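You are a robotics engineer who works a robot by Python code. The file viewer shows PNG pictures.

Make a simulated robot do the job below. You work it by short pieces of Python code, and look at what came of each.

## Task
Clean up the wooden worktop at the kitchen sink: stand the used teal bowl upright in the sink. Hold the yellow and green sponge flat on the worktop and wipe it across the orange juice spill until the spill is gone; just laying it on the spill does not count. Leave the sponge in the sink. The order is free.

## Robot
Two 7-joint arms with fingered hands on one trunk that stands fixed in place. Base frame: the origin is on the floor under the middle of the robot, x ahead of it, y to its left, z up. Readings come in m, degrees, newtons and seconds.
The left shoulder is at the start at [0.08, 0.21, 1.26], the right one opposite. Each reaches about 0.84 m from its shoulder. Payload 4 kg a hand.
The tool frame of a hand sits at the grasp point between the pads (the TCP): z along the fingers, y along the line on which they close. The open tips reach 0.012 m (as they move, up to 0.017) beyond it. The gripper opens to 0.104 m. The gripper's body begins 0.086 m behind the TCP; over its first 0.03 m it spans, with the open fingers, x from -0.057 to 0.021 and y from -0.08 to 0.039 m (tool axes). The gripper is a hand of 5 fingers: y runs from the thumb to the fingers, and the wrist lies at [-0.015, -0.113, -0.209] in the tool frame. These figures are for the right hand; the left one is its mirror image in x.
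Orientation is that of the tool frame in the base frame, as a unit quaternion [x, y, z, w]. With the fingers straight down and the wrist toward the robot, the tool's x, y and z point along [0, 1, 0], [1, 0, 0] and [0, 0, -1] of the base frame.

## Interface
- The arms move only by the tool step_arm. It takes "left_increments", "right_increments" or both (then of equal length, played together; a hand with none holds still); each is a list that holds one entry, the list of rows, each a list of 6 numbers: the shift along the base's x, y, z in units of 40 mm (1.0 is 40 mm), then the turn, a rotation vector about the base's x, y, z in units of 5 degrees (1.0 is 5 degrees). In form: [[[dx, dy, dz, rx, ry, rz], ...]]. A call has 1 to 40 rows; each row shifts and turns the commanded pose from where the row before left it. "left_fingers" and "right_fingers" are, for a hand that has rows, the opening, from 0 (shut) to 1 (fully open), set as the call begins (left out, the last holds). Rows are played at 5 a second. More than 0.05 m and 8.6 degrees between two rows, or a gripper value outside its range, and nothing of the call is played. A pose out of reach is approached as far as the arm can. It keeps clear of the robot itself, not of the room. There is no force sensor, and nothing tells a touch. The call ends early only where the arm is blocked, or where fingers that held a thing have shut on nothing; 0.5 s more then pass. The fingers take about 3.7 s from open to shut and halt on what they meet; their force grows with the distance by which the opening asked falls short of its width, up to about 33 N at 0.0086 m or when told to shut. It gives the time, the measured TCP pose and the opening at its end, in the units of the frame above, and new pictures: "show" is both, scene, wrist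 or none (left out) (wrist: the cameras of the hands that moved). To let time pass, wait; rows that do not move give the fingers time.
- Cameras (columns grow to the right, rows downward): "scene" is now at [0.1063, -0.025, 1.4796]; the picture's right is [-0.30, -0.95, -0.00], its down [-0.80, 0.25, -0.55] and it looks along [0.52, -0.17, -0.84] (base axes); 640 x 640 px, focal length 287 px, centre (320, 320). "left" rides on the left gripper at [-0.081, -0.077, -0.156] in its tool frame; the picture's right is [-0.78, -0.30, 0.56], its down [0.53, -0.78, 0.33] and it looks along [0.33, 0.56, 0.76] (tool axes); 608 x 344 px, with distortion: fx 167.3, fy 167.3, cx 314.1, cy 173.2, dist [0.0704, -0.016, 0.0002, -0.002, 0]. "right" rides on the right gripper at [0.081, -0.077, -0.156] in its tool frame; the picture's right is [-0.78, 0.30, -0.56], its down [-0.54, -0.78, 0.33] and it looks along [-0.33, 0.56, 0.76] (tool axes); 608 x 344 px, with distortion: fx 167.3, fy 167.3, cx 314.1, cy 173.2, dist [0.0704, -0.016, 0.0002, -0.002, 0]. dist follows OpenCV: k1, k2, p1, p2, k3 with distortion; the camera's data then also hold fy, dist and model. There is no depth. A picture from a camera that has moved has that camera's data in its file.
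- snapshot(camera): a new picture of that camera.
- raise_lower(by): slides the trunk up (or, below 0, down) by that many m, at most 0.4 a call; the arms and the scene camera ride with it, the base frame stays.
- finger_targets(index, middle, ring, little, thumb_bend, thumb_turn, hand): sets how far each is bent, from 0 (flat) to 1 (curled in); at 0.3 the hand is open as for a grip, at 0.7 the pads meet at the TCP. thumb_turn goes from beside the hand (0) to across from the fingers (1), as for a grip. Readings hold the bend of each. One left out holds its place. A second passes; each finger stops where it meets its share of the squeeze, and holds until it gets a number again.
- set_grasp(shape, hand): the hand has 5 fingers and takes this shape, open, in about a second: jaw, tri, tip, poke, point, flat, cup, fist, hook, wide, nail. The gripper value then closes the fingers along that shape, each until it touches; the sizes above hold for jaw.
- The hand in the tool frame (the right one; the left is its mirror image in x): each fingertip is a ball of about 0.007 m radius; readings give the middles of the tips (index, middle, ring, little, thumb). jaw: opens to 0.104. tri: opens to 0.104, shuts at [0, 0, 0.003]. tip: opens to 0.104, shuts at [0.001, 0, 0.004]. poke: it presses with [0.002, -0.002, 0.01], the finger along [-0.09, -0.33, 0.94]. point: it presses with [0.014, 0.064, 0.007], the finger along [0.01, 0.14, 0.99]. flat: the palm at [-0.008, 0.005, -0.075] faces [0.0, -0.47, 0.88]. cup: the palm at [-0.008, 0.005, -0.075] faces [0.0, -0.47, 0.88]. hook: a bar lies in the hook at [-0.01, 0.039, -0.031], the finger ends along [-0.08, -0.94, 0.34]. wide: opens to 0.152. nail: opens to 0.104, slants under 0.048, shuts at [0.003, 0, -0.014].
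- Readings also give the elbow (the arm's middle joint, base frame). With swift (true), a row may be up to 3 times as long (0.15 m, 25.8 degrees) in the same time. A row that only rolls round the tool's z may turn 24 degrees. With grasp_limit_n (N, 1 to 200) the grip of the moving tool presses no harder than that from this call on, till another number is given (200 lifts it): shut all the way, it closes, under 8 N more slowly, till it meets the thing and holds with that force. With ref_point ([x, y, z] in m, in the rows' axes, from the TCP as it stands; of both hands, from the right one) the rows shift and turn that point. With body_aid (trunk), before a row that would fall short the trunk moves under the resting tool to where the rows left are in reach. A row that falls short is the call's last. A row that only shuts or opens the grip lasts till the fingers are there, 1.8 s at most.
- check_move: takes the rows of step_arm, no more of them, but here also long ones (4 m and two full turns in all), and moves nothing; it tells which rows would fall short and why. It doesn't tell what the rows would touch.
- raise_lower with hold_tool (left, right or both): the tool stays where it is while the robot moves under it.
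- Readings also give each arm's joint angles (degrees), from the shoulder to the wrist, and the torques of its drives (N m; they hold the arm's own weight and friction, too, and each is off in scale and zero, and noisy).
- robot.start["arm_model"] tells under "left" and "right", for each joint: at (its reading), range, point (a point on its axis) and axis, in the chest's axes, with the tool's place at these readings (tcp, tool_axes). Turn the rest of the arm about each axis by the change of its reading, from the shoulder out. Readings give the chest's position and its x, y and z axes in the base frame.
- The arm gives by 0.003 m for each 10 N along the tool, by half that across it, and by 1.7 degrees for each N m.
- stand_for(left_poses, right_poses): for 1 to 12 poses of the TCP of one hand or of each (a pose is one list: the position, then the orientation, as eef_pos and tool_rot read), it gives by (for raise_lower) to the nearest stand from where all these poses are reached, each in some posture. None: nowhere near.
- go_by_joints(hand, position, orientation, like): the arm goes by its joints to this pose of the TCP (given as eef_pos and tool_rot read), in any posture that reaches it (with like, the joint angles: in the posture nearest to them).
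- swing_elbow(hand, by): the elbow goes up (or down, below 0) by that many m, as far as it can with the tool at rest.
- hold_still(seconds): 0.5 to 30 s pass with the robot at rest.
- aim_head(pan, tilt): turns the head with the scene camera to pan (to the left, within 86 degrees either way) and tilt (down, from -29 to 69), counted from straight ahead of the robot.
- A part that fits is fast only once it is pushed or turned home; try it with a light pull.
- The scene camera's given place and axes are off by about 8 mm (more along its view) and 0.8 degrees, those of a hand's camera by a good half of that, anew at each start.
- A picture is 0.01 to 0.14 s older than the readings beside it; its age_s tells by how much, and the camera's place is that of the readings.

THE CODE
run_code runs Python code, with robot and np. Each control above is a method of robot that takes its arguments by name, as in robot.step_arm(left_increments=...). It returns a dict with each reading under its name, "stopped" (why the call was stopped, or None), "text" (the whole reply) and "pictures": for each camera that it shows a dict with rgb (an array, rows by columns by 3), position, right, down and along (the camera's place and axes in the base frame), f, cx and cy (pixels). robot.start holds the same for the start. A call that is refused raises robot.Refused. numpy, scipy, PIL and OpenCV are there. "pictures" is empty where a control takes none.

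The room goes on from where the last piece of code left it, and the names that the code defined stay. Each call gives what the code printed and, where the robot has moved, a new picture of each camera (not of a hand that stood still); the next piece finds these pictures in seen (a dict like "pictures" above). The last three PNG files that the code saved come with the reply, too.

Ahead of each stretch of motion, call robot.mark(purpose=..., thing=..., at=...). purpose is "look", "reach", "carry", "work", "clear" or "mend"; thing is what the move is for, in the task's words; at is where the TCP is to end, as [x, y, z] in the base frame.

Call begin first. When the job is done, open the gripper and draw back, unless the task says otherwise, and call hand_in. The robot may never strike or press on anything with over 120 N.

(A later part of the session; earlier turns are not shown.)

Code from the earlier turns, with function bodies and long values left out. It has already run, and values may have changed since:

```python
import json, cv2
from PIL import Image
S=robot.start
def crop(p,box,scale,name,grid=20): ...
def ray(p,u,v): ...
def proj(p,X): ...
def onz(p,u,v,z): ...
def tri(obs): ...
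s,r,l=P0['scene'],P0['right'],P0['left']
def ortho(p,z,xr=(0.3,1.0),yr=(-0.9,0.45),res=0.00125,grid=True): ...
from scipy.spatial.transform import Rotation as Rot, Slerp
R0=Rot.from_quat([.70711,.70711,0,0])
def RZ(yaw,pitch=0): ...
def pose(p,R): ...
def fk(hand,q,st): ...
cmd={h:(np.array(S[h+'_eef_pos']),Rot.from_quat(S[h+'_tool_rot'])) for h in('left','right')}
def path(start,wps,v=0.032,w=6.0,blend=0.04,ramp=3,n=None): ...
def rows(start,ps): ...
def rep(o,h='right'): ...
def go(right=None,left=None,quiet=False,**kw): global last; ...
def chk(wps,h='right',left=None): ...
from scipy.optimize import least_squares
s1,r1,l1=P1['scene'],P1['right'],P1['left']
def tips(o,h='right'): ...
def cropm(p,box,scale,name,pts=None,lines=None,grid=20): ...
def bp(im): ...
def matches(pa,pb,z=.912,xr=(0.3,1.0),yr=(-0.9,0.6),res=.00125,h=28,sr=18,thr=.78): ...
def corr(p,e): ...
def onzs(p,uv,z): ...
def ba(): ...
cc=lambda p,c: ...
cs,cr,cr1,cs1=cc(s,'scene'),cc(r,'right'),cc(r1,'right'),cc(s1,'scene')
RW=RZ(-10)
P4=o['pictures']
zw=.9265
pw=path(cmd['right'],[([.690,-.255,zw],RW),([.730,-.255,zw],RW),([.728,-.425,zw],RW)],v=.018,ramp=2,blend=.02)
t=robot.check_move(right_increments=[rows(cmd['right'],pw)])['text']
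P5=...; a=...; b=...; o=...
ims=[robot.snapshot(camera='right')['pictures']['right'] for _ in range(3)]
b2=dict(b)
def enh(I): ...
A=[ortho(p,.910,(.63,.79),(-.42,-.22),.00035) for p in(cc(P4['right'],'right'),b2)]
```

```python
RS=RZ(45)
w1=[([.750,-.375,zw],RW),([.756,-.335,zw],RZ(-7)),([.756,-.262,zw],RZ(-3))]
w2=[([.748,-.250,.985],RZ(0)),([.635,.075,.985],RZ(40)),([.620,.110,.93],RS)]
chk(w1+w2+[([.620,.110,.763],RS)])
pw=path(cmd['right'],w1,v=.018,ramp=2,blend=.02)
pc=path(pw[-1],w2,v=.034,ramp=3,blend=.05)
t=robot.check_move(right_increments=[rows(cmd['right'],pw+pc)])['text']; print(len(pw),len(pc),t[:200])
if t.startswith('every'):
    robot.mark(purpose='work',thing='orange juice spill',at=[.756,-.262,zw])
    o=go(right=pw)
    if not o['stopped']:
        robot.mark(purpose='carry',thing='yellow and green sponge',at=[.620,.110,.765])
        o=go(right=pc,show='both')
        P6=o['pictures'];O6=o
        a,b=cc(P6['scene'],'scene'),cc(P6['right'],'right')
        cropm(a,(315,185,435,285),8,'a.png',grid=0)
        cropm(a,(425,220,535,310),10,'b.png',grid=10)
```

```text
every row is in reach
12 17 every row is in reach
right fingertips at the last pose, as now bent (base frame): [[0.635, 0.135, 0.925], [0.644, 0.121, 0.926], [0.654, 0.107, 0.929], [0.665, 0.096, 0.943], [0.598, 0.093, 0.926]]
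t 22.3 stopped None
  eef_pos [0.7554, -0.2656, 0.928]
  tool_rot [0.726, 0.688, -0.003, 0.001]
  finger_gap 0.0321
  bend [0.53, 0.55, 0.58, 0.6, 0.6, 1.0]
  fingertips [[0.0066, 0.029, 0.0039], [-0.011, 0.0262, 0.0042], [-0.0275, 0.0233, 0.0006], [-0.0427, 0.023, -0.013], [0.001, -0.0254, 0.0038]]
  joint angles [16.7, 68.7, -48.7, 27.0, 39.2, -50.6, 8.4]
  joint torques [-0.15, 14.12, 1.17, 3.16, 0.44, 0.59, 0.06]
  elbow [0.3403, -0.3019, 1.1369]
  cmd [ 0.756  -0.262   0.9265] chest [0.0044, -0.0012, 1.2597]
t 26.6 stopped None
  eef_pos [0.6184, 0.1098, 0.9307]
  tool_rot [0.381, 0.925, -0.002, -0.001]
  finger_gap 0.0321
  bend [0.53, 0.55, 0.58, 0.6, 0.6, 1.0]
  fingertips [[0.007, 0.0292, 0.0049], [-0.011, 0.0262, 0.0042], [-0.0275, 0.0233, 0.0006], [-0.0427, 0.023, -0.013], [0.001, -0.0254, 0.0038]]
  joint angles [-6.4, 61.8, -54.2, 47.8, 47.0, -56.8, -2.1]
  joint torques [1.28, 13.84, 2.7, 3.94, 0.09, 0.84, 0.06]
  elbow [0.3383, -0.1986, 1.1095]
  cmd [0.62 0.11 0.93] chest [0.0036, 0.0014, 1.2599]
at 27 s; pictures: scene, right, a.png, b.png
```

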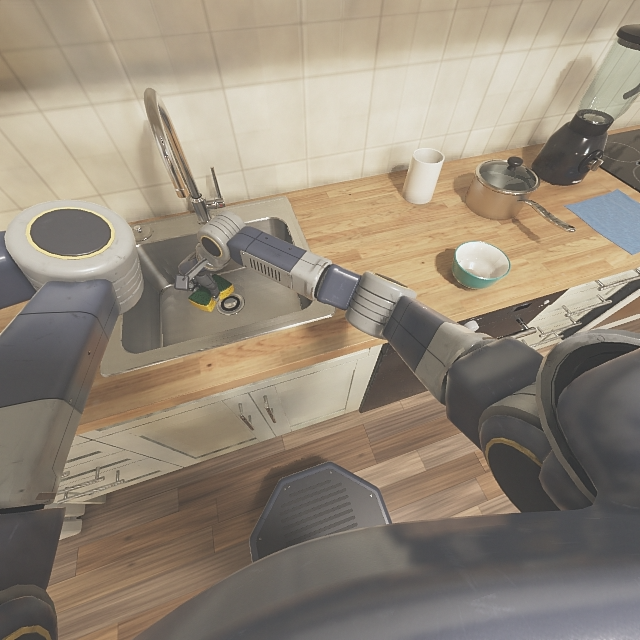

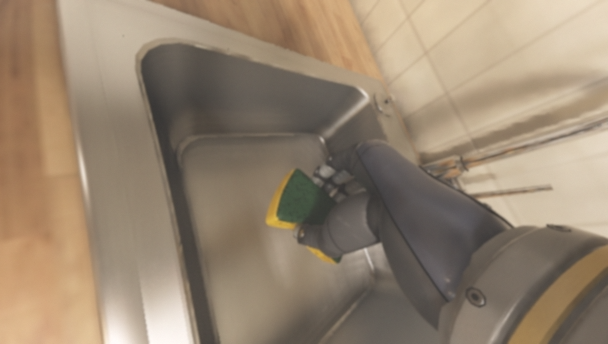

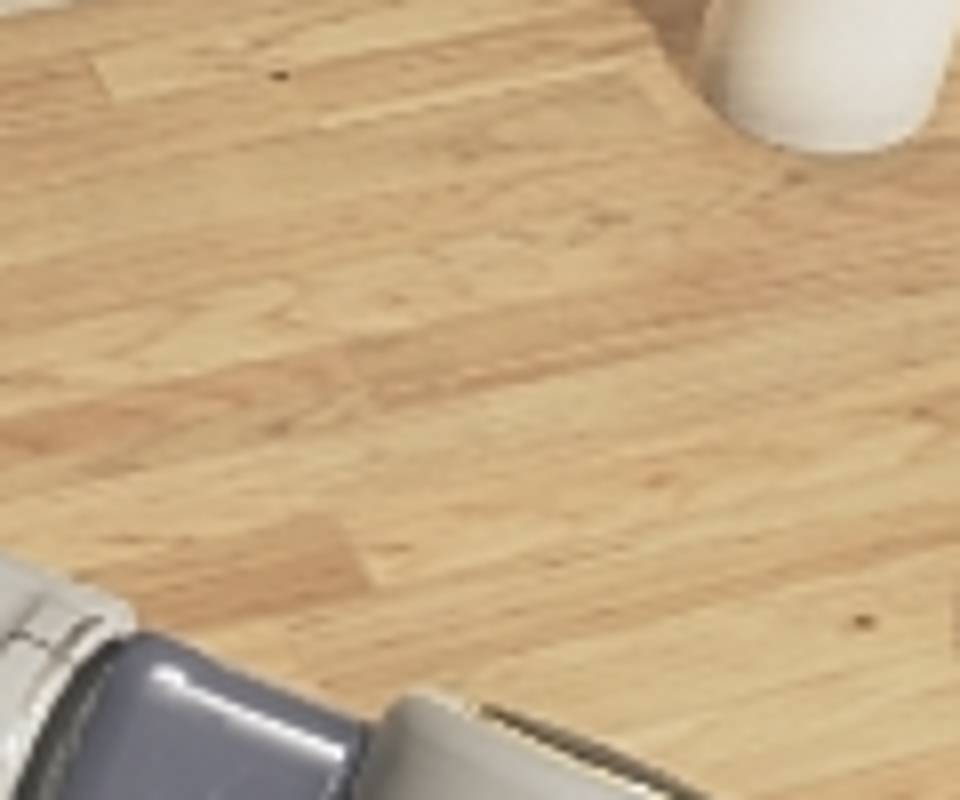

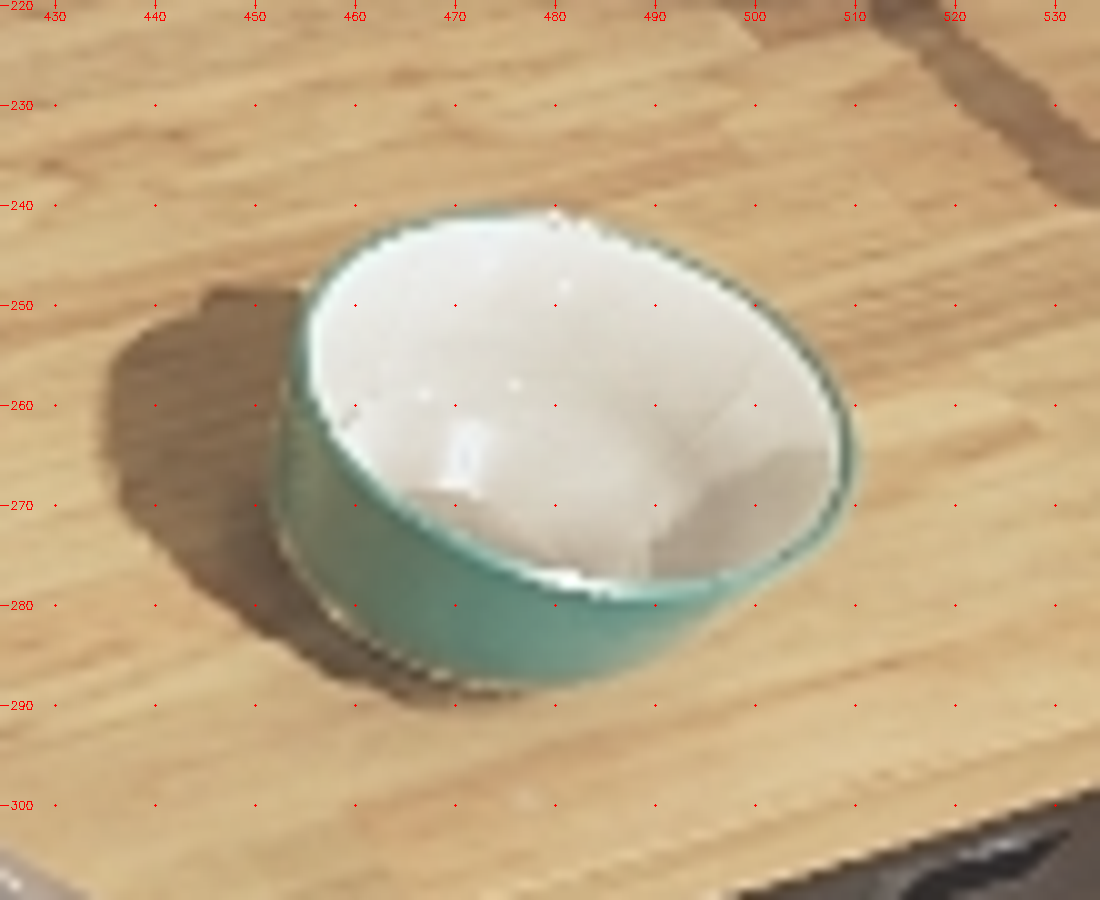

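```python
ims=[robot.snapshot(camera='scene')['pictures']['scene'] for _ in range(3)]
s6=cc(P6['scene'],'scene');s6['rgb']=np.mean([i['rgb'] for i in ims]+[P6['scene']['rgb']],0).astype(np.uint8)
bx=(slice(205,255),slice(325,420))
def df(A,B):
    A=A[bx].astype(np.float32);B=B[bx].astype(np.float32)
    d=A/np.median(A/B,(0,1))-B;return cv2.resize(np.clip(128+d*7,0,255).astype(np.uint8),None,fx=8,fy=8,interpolation=cv2.INTER_CUBIC)
print(proj(s6,[.761,-.337,.91]), (proj(s6,[.761,-.337,.91])-[325,205]+.5)*8)
Image.fromarray(np.vstack([df(s6['rgb'],s['rgb']),df(P5['scene']['rgb'],s6['rgb'])])).save('a.png')
vs=[cc(l,'left'),cc(l1,'left'),cs1,cr1]
Image.fromarray(np.vstack([np.hstack([ortho(p,z,(.65,.79),(.02,.16),.0005) for p in vs]) for z in(.735,.742,.749)])).save('b.png')
Image.fromarray(np.hstack([ortho(p,.742,(.45,.93),(-.18,.36),.001) for p in(cc(l,'left'),cc(P6['right'],'right'))])).save('c.png')
T,Rm,pts,ax=fk('right',O6['right_joint angles'],O6);print(T,pts)
```

```text
[[353.9644 225.1672]] [[235.715  165.3374]]
[0.6154 0.1114 0.931 ] [[ 0.0806 -0.2067  1.3304]
 [ 0.0806 -0.2069  1.2604]
 [ 0.1594 -0.1981  1.2178]
 [ 0.3395 -0.1945  1.1081]
 [ 0.3986 -0.1188  1.128 ]
 [ 0.5464  0.0211  1.1406]
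 [ 0.576   0.0508  1.0846]]
at 27 s; pictures: a.png, b.png, c.png
```

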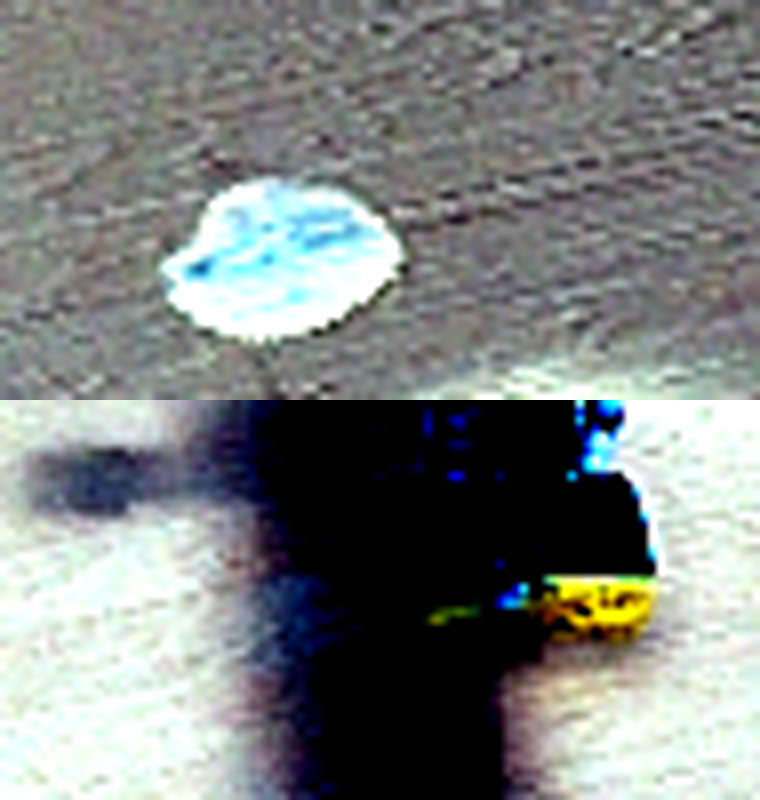

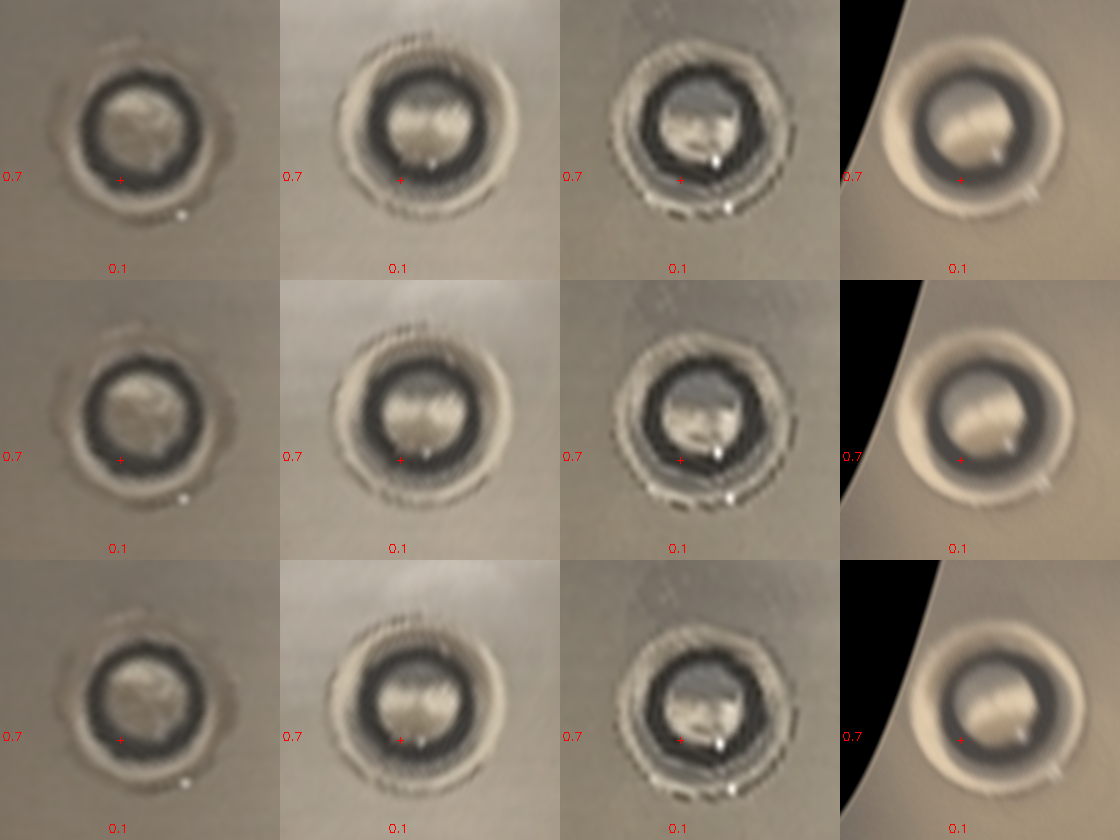

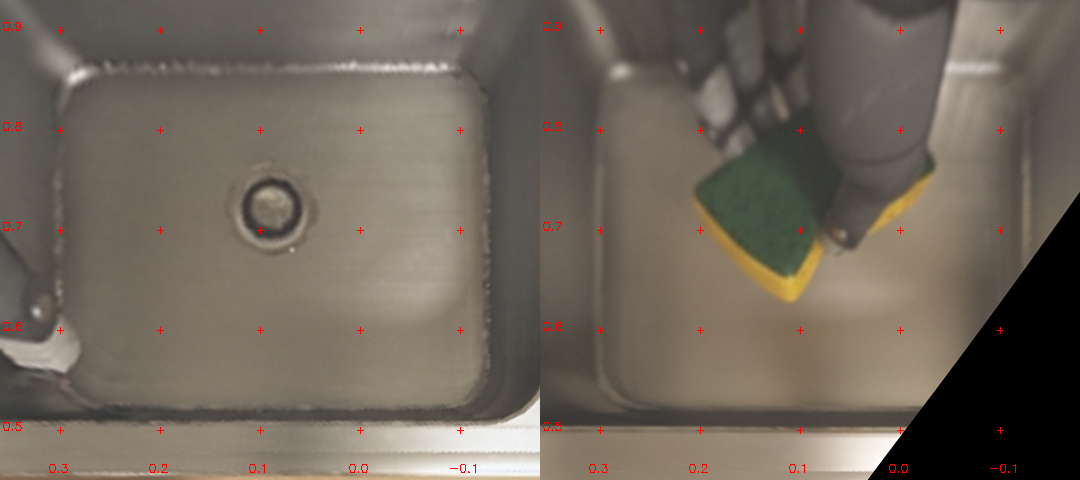

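```python
rim_s=[(454.3,254),(456,248),(460,243.7),(466,241),(473,240),(482,240.8),(490,243.3),(498,247.8),(505,254),(509,260),(510.2,266),(508.3,272.3),(504,276.3),(497,279),(488,280),(480,278.8),(472,275.3),(465,271),(458.5,265),(455.3,259.5)]
cropm(cr1,(330,220,470,344),8,'a.png',grid=10)
cropm(cr,(300,160,390,240),10,'b.png',grid=10)
for z in(.96,.965,.97,.975,.98):
    Q=onzs(s6,rim_s,z)[:,:2];f=least_squares(lambda x:np.linalg.norm(Q-x[:2],axis=1)-x[2],[.48,-.56,.06]);print(z,f.x,f.fun.std())
cropm(s6,(160,195,350,335),6,'c.png',np.vstack([pts[3:],P6['right']['position']]),grid=10)
```

```text
0.96 [ 0.4821 -0.5668  0.0682] 0.0011799075456002453
0.965 [ 0.4785 -0.5615  0.0676] 0.0011686129743223442
0.97 [ 0.4749 -0.5563  0.0669] 0.0011573184030444202
0.975 [ 0.4713 -0.5511  0.0663] 0.0011460238317665308
0.98 [ 0.4677 -0.5458  0.0656] 0.001134729260488651
at 27 s; pictures: a.png, b.png, c.png
```

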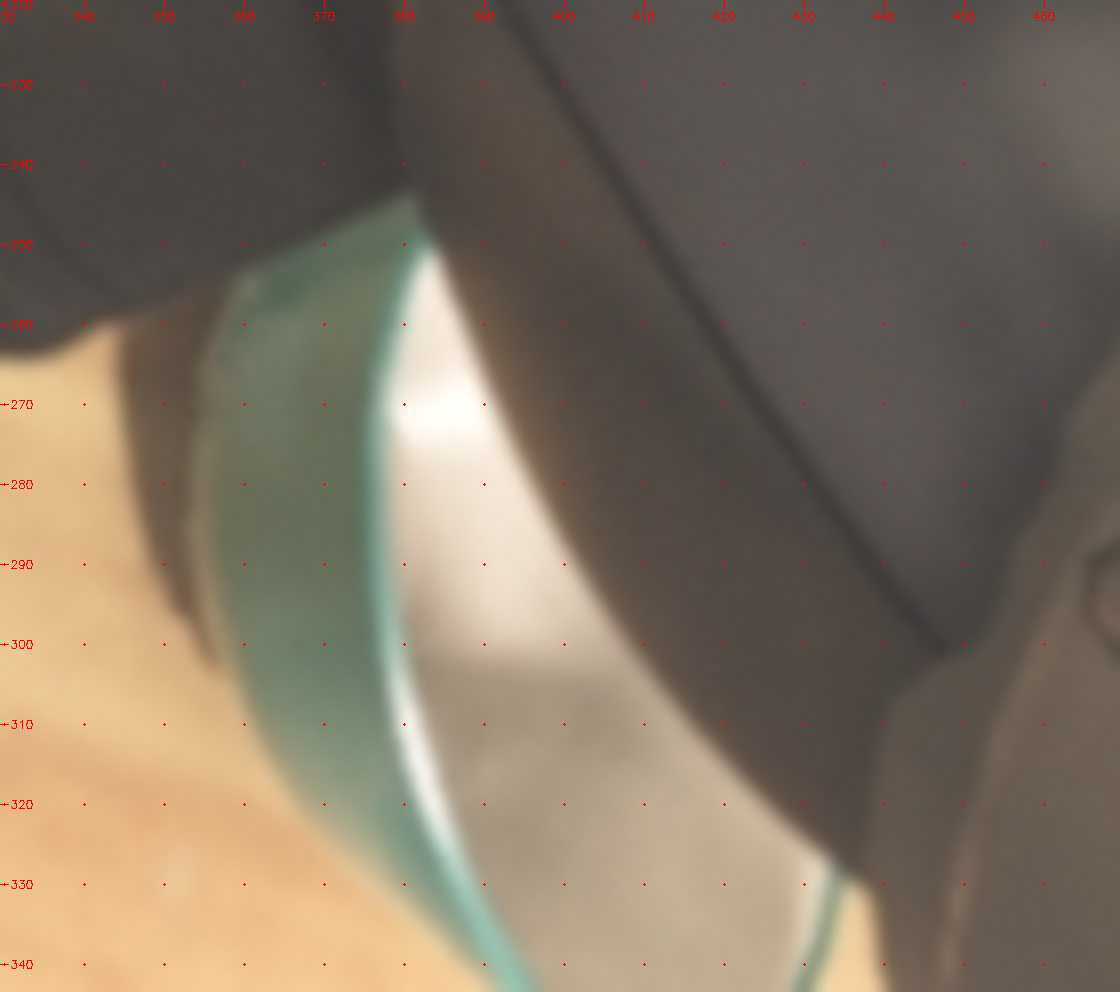

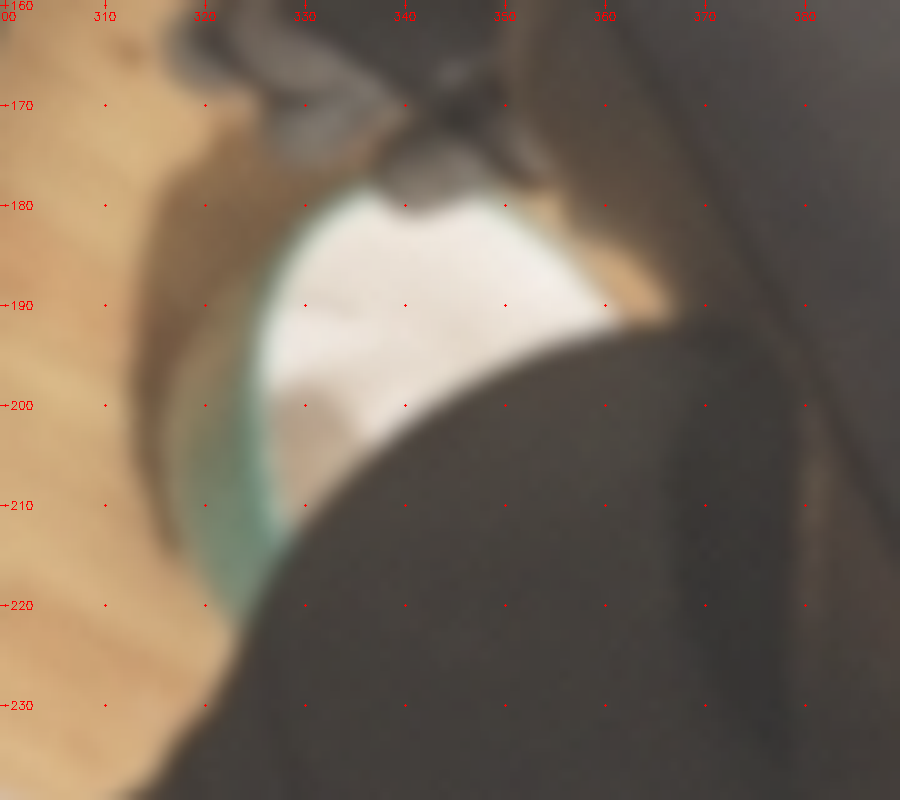

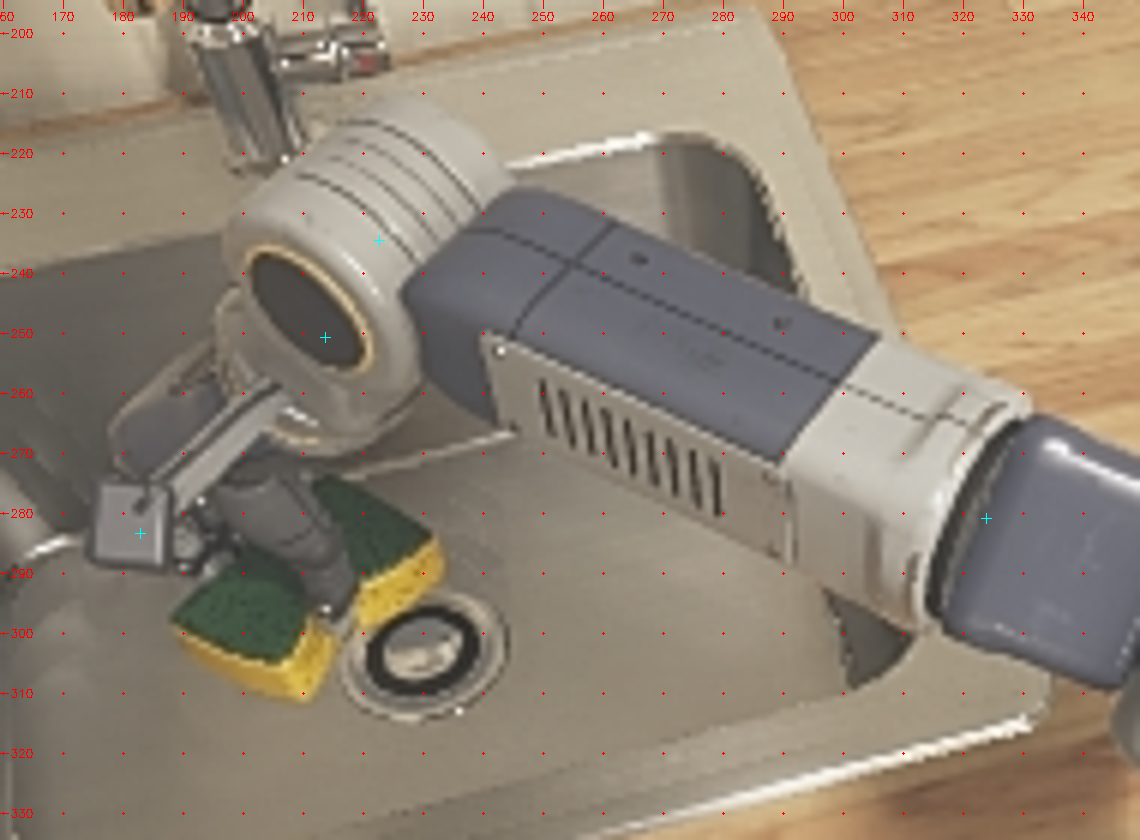

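```python
rim_r1=[(381,250),(377,260),(375.2,270),(374.7,280),(375.3,290),(376.5,300),(378.5,310),(381.5,320),(386,330),(391,340),(435.3,331),(432.5,340)]
rim_r=[(335,177.7),(329,182.5),(325.3,190),(324.3,200),(325.5,210),(355,183.3),(360,188.7)]
def rs(x): return np.concatenate([np.linalg.norm(onzs(p,uv,x[3])[:,:2]-x[:2],axis=1)-x[2] for p,uv in((cs1,rim_s),(cr1,rim_r1),(cr,rim_r))])
f=least_squares(rs,[.475,-.556,.067,.97]);print(f.x,f.fun.std());B=f.x
def circ(c,rad,z): t=np.linspace(0,2*np.pi,80);return np.c_[c[0]+rad*np.cos(t),c[1]+rad*np.sin(t),np.full(80,z)]
sil_s=[(452.2,264),(452,270),(454,276.5),(459,282.5),(466,286.5),(474,288.6),(482,288),(489,285.3),(495,281.5)]
sil_r1=[(358,256),(355,266),(353.3,280),(355,295),(360,309),(368,321),(380,332)]
for z in np.arange(.91,.98,.006):
    print(round(z,3),[round(float(np.linalg.norm(onzs(p,uv,z)[:,:2]-B[:2],axis=1).min()),4) for p,uv in((cs1,sil_s),(cr1,sil_r1))])
L=[circ(B,B[2],B[3]),circ(B,.055,.925),circ(B,.04,.91)]
cropm(s6,(425,220,535,310),10,'a.png',lines=L,grid=0)
cropm(cr1,(330,220,470,344),8,'b.png',lines=L,grid=0)
# side view of the hand, rectified on the tool's y-z plane
def side(p,o,h='right',xt=0.0,res=.0003):
    R=Rot.from_quat(o[h+'_tool_rot']);ys=np.arange(-.16,.11,res);zs=np.arange(-.2,.03,res);Y,Z=np.meshgrid(ys,zs)
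    P=R.apply(np.c_[np.full(Y.size,xt),Y.ravel(),Z.ravel()])+o[h+'_eef_pos'];uv=proj(p,P).astype(np.float32)
    im=cv2.remap(p['rgb'],uv[:,0].reshape(Y.shape),uv[:,1].reshape(Y.shape),cv2.INTER_CUBIC)
    for y in np.arange(-.14,.11,.02):
        for z in np.arange(-.18,.03,.02): cv2.drawMarker(im,(int((y+.16)/res),int((z+.2)/res)),(255,0,0) if abs(y)+abs(z)>1e-6 else (0,255,0),0,7)
    return im
Image.fromarray(side(cs,S,xt=.003)).save('c.png')
```

```text
[ 0.4657 -0.544   0.0658  0.9822] 0.00115059489746307
0.91 [0.0293, 0.0303]
0.916 [0.0356, 0.0363]
0.922 [0.0419, 0.0423]
0.928 [0.0474, 0.0484]
0.934 [0.0506, 0.0518]
0.94 [0.0527, 0.0543]
0.946 [0.0549, 0.0554]
0.952 [0.056, 0.0564]
0.958 [0.0578, 0.0584]
0.964 [0.0604, 0.0614]
0.97 [0.0637, 0.0651]
0.976 [0.0676, 0.0696]
at 27 s; pictures: a.png, b.png, c.png
```

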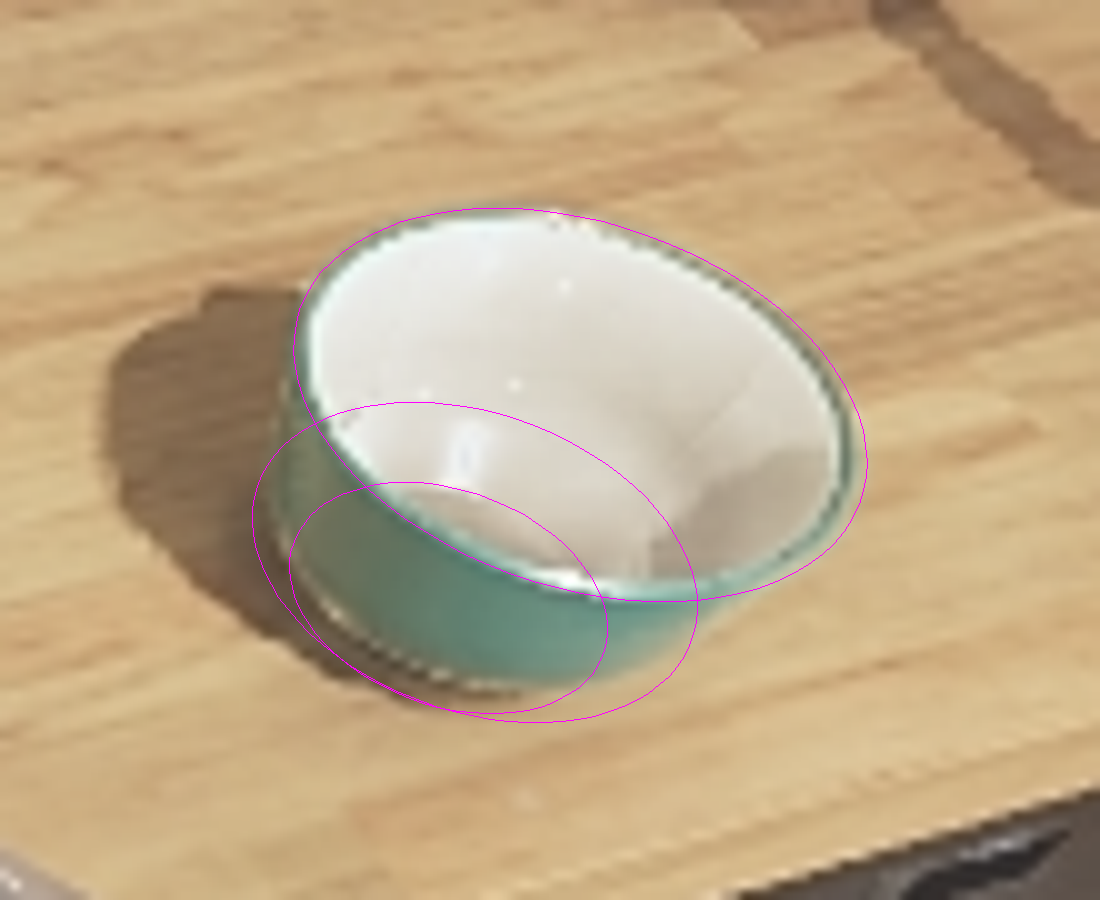

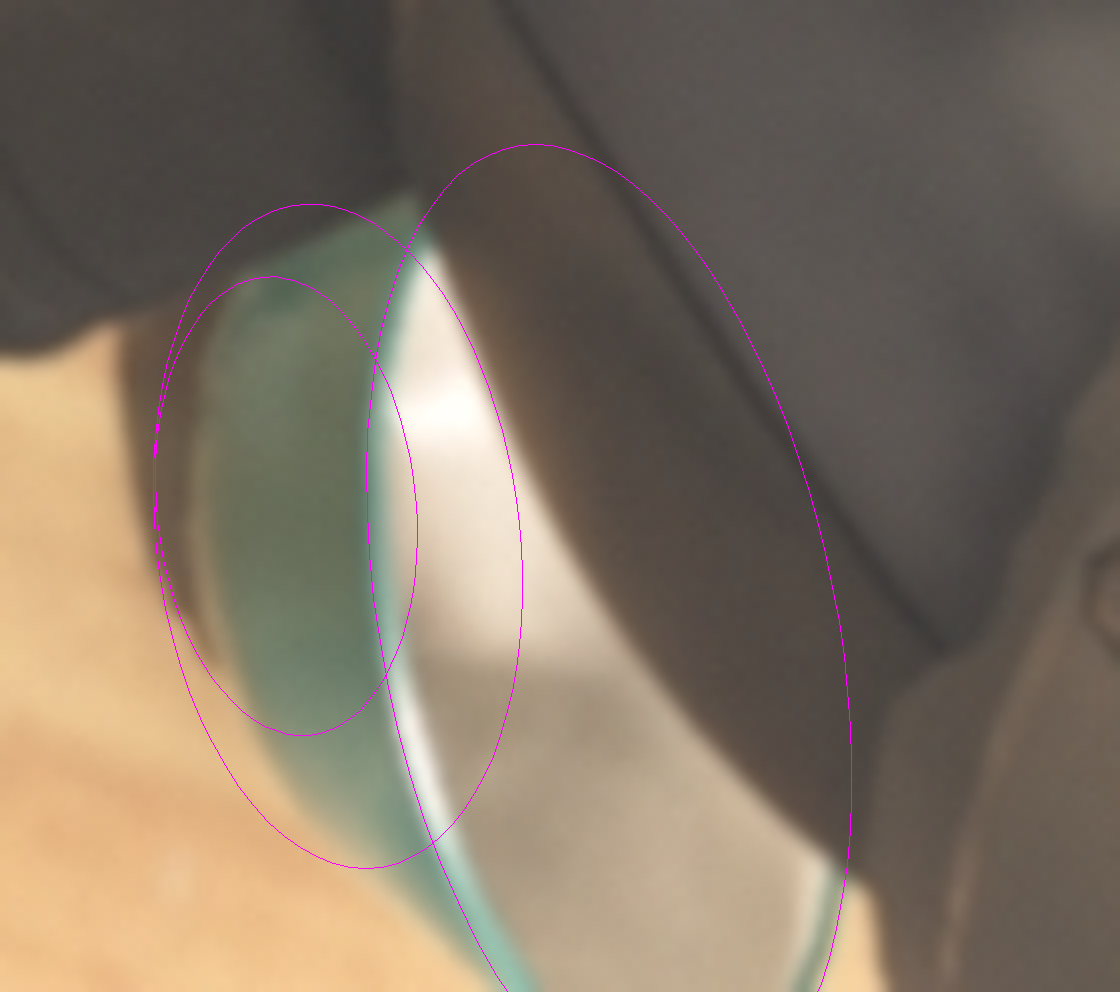

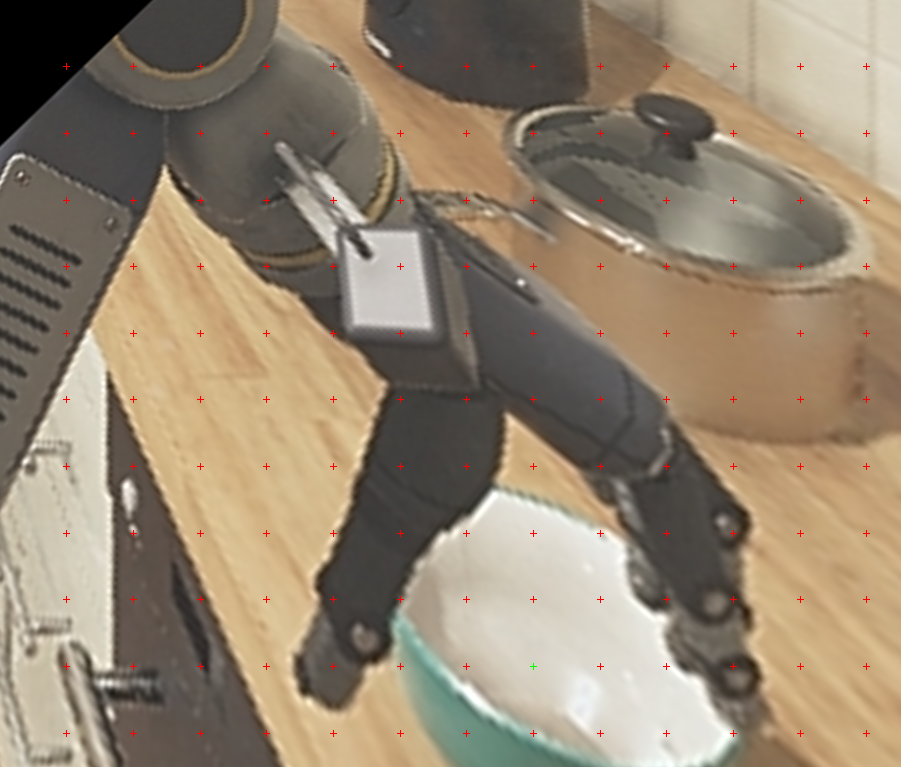

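```python
print(O6['left_elbow'],O6['left_eef_pos'])
RS=RZ(20)
robot.mark(purpose='carry',thing='yellow and green sponge',at=[.653,.162,.761])
o=go(right=path(cmd['right'],[([.653,.162,.918],RS)],v=.025,w=6,ramp=2))
if not o['stopped']:
    z0=o['chest position'][2]
    o=robot.raise_lower(by=-0.12);last=o
    for h in cmd: cmd[h]=(cmd[h][0]+[0,0,-.12],cmd[h][1])
    rep(o);T,Rm,pts,ax=fk('right',o['right_joint angles'],o);print(pts)
```

```text
[0.3713, 0.1399, 1.2787] [0.4187, 0.4007, 1.1599]
t 28.5 stopped None
  eef_pos [0.6517, 0.1629, 0.9187]
  tool_rot [0.573, 0.819, -0.002, 0.0]
  finger_gap 0.0321
  bend [0.53, 0.55, 0.58, 0.6, 0.6, 1.0]
  fingertips [[0.007, 0.0292, 0.0049], [-0.011, 0.0262, 0.0042], [-0.0275, 0.0233, 0.0006], [-0.0427, 0.023, -0.013], [0.001, -0.0254, 0.0038]]
  joint angles [-25.1, 70.4, -53.9, 22.2, 32.3, -50.9, 30.0]
  joint torques [1.45, 15.77, 0.69, 3.68, -0.27, 0.84, 0.07]
  elbow [0.3386, -0.1057, 1.1471]
  cmd [0.653 0.162 0.918] chest [0.0037, 0.0017, 1.2599]
t 30.5 stopped None
  eef_pos [0.6525, 0.1631, 0.8004]
  tool_rot [0.573, 0.82, -0.003, -0.001]
  finger_gap 0.0321
  bend [0.53, 0.55, 0.58, 0.6, 0.6, 1.0]
  fingertips [[0.007, 0.0292, 0.0049], [-0.011, 0.0262, 0.0042], [-0.0275, 0.0233, 0.0006], [-0.0427, 0.023, -0.013], [0.001, -0.0254, 0.0038]]
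  joint angles [-25.0, 70.7, -55.3, 22.2, 33.4, -50.8, 30.3]
  joint torques [0.65, 15.76, 0.98, 3.05, -0.17, 0.85, 0.0]
  elbow [0.3412, -0.1103, 1.0294]
  cmd [0.653 0.162 0.798] chest [0.0036, 0.001, 1.1393]
[[ 0.0806 -0.2071  1.2099]
 [ 0.0806 -0.2073  1.1399]
 [ 0.1576 -0.1714  1.11  ]
 [ 0.3406 -0.1044  1.0296]
 [ 0.4005 -0.0268  1.0319]
 [ 0.5484  0.112   1.0103]
 [ 0.5879  0.1263  0.9545]]
at 30 s; pictures: scene, right, left
```

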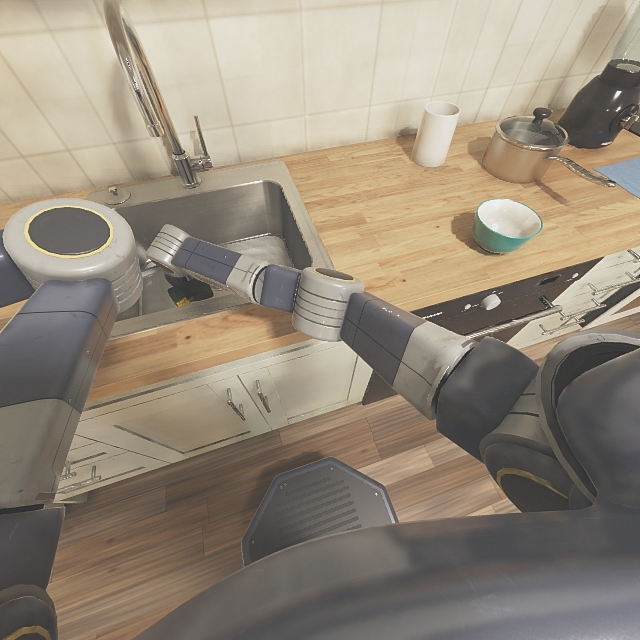

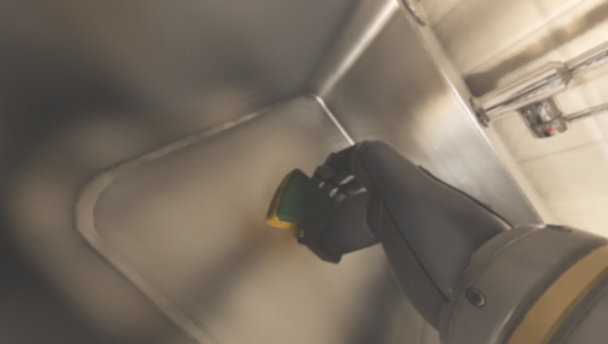

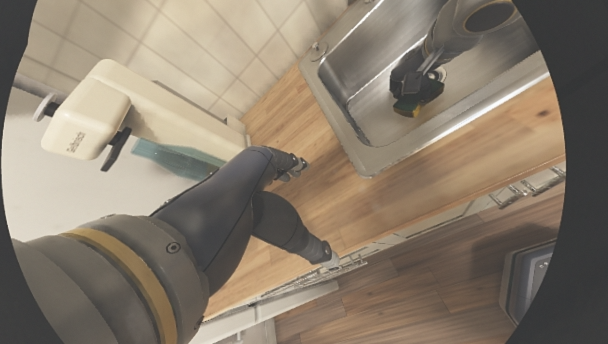

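```python
P7=dict(seen)
o=go(right=path(cmd['right'],[([.653,.162,.760],RS)],v=.014,ramp=2))
if not o['stopped']:
    robot.mark(purpose='clear',thing='yellow and green sponge',at=[.653,.162,.98])
    o=go(right=[cmd['right']],right_fingers=0.8,show='both')
    P8=o['pictures'];O8=o
    l8=robot.snapshot(camera='left')['pictures']['left']
    crop(l8,(330,0,540,180),5,'a.png',grid=0)
```

```text
t 31.8 stopped None
  eef_pos [0.6526, 0.1617, 0.7617]
  tool_rot [0.573, 0.82, -0.003, -0.001]
  finger_gap 0.0321
  bend [0.53, 0.55, 0.58, 0.6, 0.6, 1.0]
  fingertips [[0.007, 0.0292, 0.0049], [-0.011, 0.0262, 0.0042], [-0.0275, 0.0233, 0.0006], [-0.0427, 0.023, -0.013], [0.001, -0.0254, 0.0038]]
  joint angles [-28.6, 69.6, -54.0, 13.5, 33.9, -43.9, 28.3]
  joint torques [0.98, 15.65, 0.2, 2.77, -0.12, 0.7, 0.03]
  elbow [0.3309, -0.0916, 1.0249]
  cmd [0.653 0.162 0.76 ] chest [0.0035, 0.0012, 1.1393]
t 33.6 stopped None
  eef_pos [0.6521, 0.1617, 0.7602]
  tool_rot [0.573, 0.82, -0.003, -0.001]
  finger_gap 0.0807
  bend [0.38, 0.38, 0.38, 0.39, 0.4, 0.98]
  fingertips [[0.0061, 0.0476, 0.0045], [-0.0115, 0.0484, 0.0036], [-0.0272, 0.0492, 0.0002], [-0.0433, 0.0499, -0.0162], [-0.0003, -0.0499, 0.0024]]
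  joint angles [-28.2, 69.2, -54.2, 14.3, 33.6, -44.1, 28.7]
  joint torques [1.14, 15.87, 0.16, 3.47, -0.2, 0.76, 0.04]
  elbow [0.3301, -0.0933, 1.0204]
  cmd [0.653 0.162 0.76 ] chest [0.0037, 0.0011, 1.1393]
at 34 s; pictures: scene, right, a.png
```

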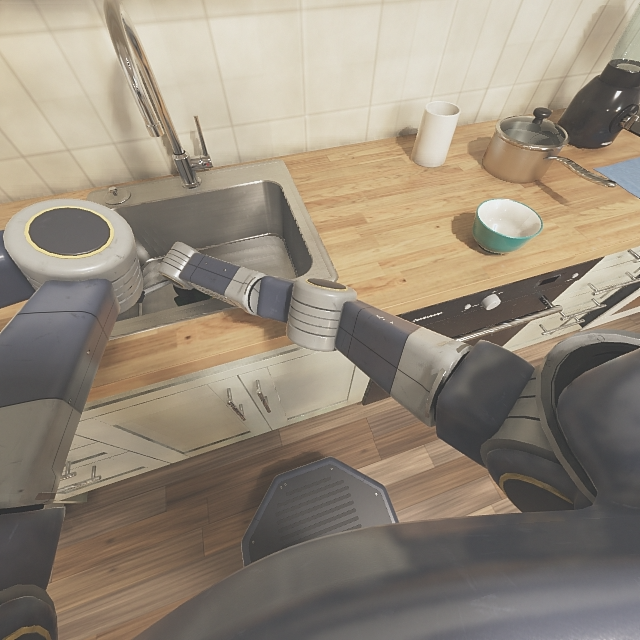

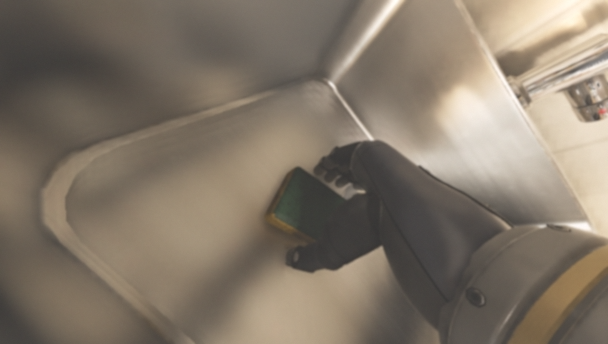

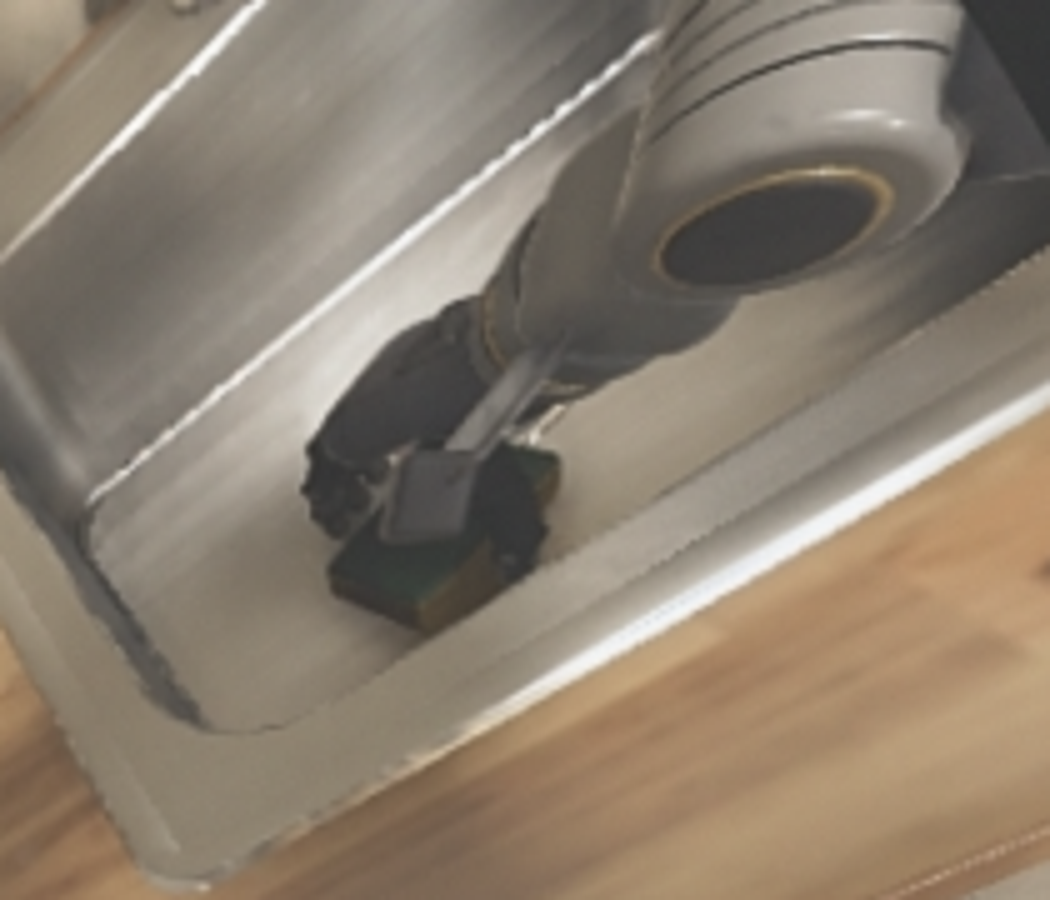

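```python
yaw=-45;RB=RZ(yaw,20)
print(RB.as_matrix())
fw=np.array([np.cos(np.radians(yaw)),np.sin(np.radians(yaw)),0]);lf=np.array([-fw[1],fw[0],0])
G=np.array([B[0],B[1],.955])+.0545*fw+.003*lf;tz=RB.apply([0,0,1]);print(G)
PRE=G-.07*tz
w=[([.653,.162,.86],RS),([.635,.10,1.0],RZ(15)),([.625,-.27,1.05],RZ(-15,8)),(G-.10*tz,RB),(PRE,RB)]
pp_=path(cmd['right'],w,v=.038,ramp=3,blend=.07)
t=robot.check_move(right_increments=[rows(cmd['right'],pp_)])['text']; print(len(pp_),t[:300])
chk(w+[(G,RB),(G+[0,0,.07],RB),([.62,-.3,1.025],RB),([.645,-.02,1.02],RB),([.645,-.02,.785],RB)])
if t.startswith('every'):
    robot.mark(purpose='reach',thing='used teal bowl',at=[float(x) for x in G])
    o=go(right=pp_[:5],quiet=True)
    if not o['stopped']:
        o=go(right=path(cmd['right'],w[1:] if cmd['right'][0][2]>.83 else w,v=.038,ramp=2.5,blend=.07),right_fingers=.42,show='both')
        P9=o['pictures'];O9=o
        a,b=cc(P9['scene'],'scene'),cc(P9['right'],'right')
        L=[circ(B,B[2],B[3]),circ(B,.0545,.955)]
        cropm(b,(170,130,420,344),4.5,'a.png',tips(o),L)
        cropm(a,(440,80,620,270),6,'b.png',tips(o),L)
```

```text
[[ 0.7071  0.6645 -0.2418]
 [ 0.7071 -0.6645  0.2418]
 [-0.     -0.342  -0.9397]]
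[ 0.5064 -0.5805  0.955 ]
30 every row is in reach
right fingertips at the last pose, as now bent (base frame): [[0.557, -0.623, 1.001], [0.546, -0.636, 1.001], [0.535, -0.648, 1.005], [0.529, -0.664, 1.019], [0.488, -0.563, 1.036]]
every row is in reach
t 41.5 stopped None
  eef_pos [0.5223, -0.5985, 1.0209]
  tool_rot [0.909, 0.38, -0.066, -0.16]
  finger_gap 0.0445
  bend [0.54, 0.53, 0.53, 0.53, 0.53, 1.0]
  fingertips [[0.006, 0.0291, 0.0038], [-0.011, 0.0294, 0.0038], [-0.0271, 0.0297, 0.0005], [-0.0427, 0.0321, -0.0127], [-0.0002, -0.0299, 0.0031]]
  joint angles [53.2, 88.7, -36.7, 34.0, 37.6, -98.5, 12.0]
  joint torques [1.55, 15.21, 1.36, 3.43, 0.02, 0.36, 0.1]
  elbow [0.2519, -0.455, 1.1148]
  cmd [ 0.5233 -0.5974  1.0208] chest [0.004, -0.0016, 1.1399]
at 41 s; pictures: scene, right, a.png, b.png
```

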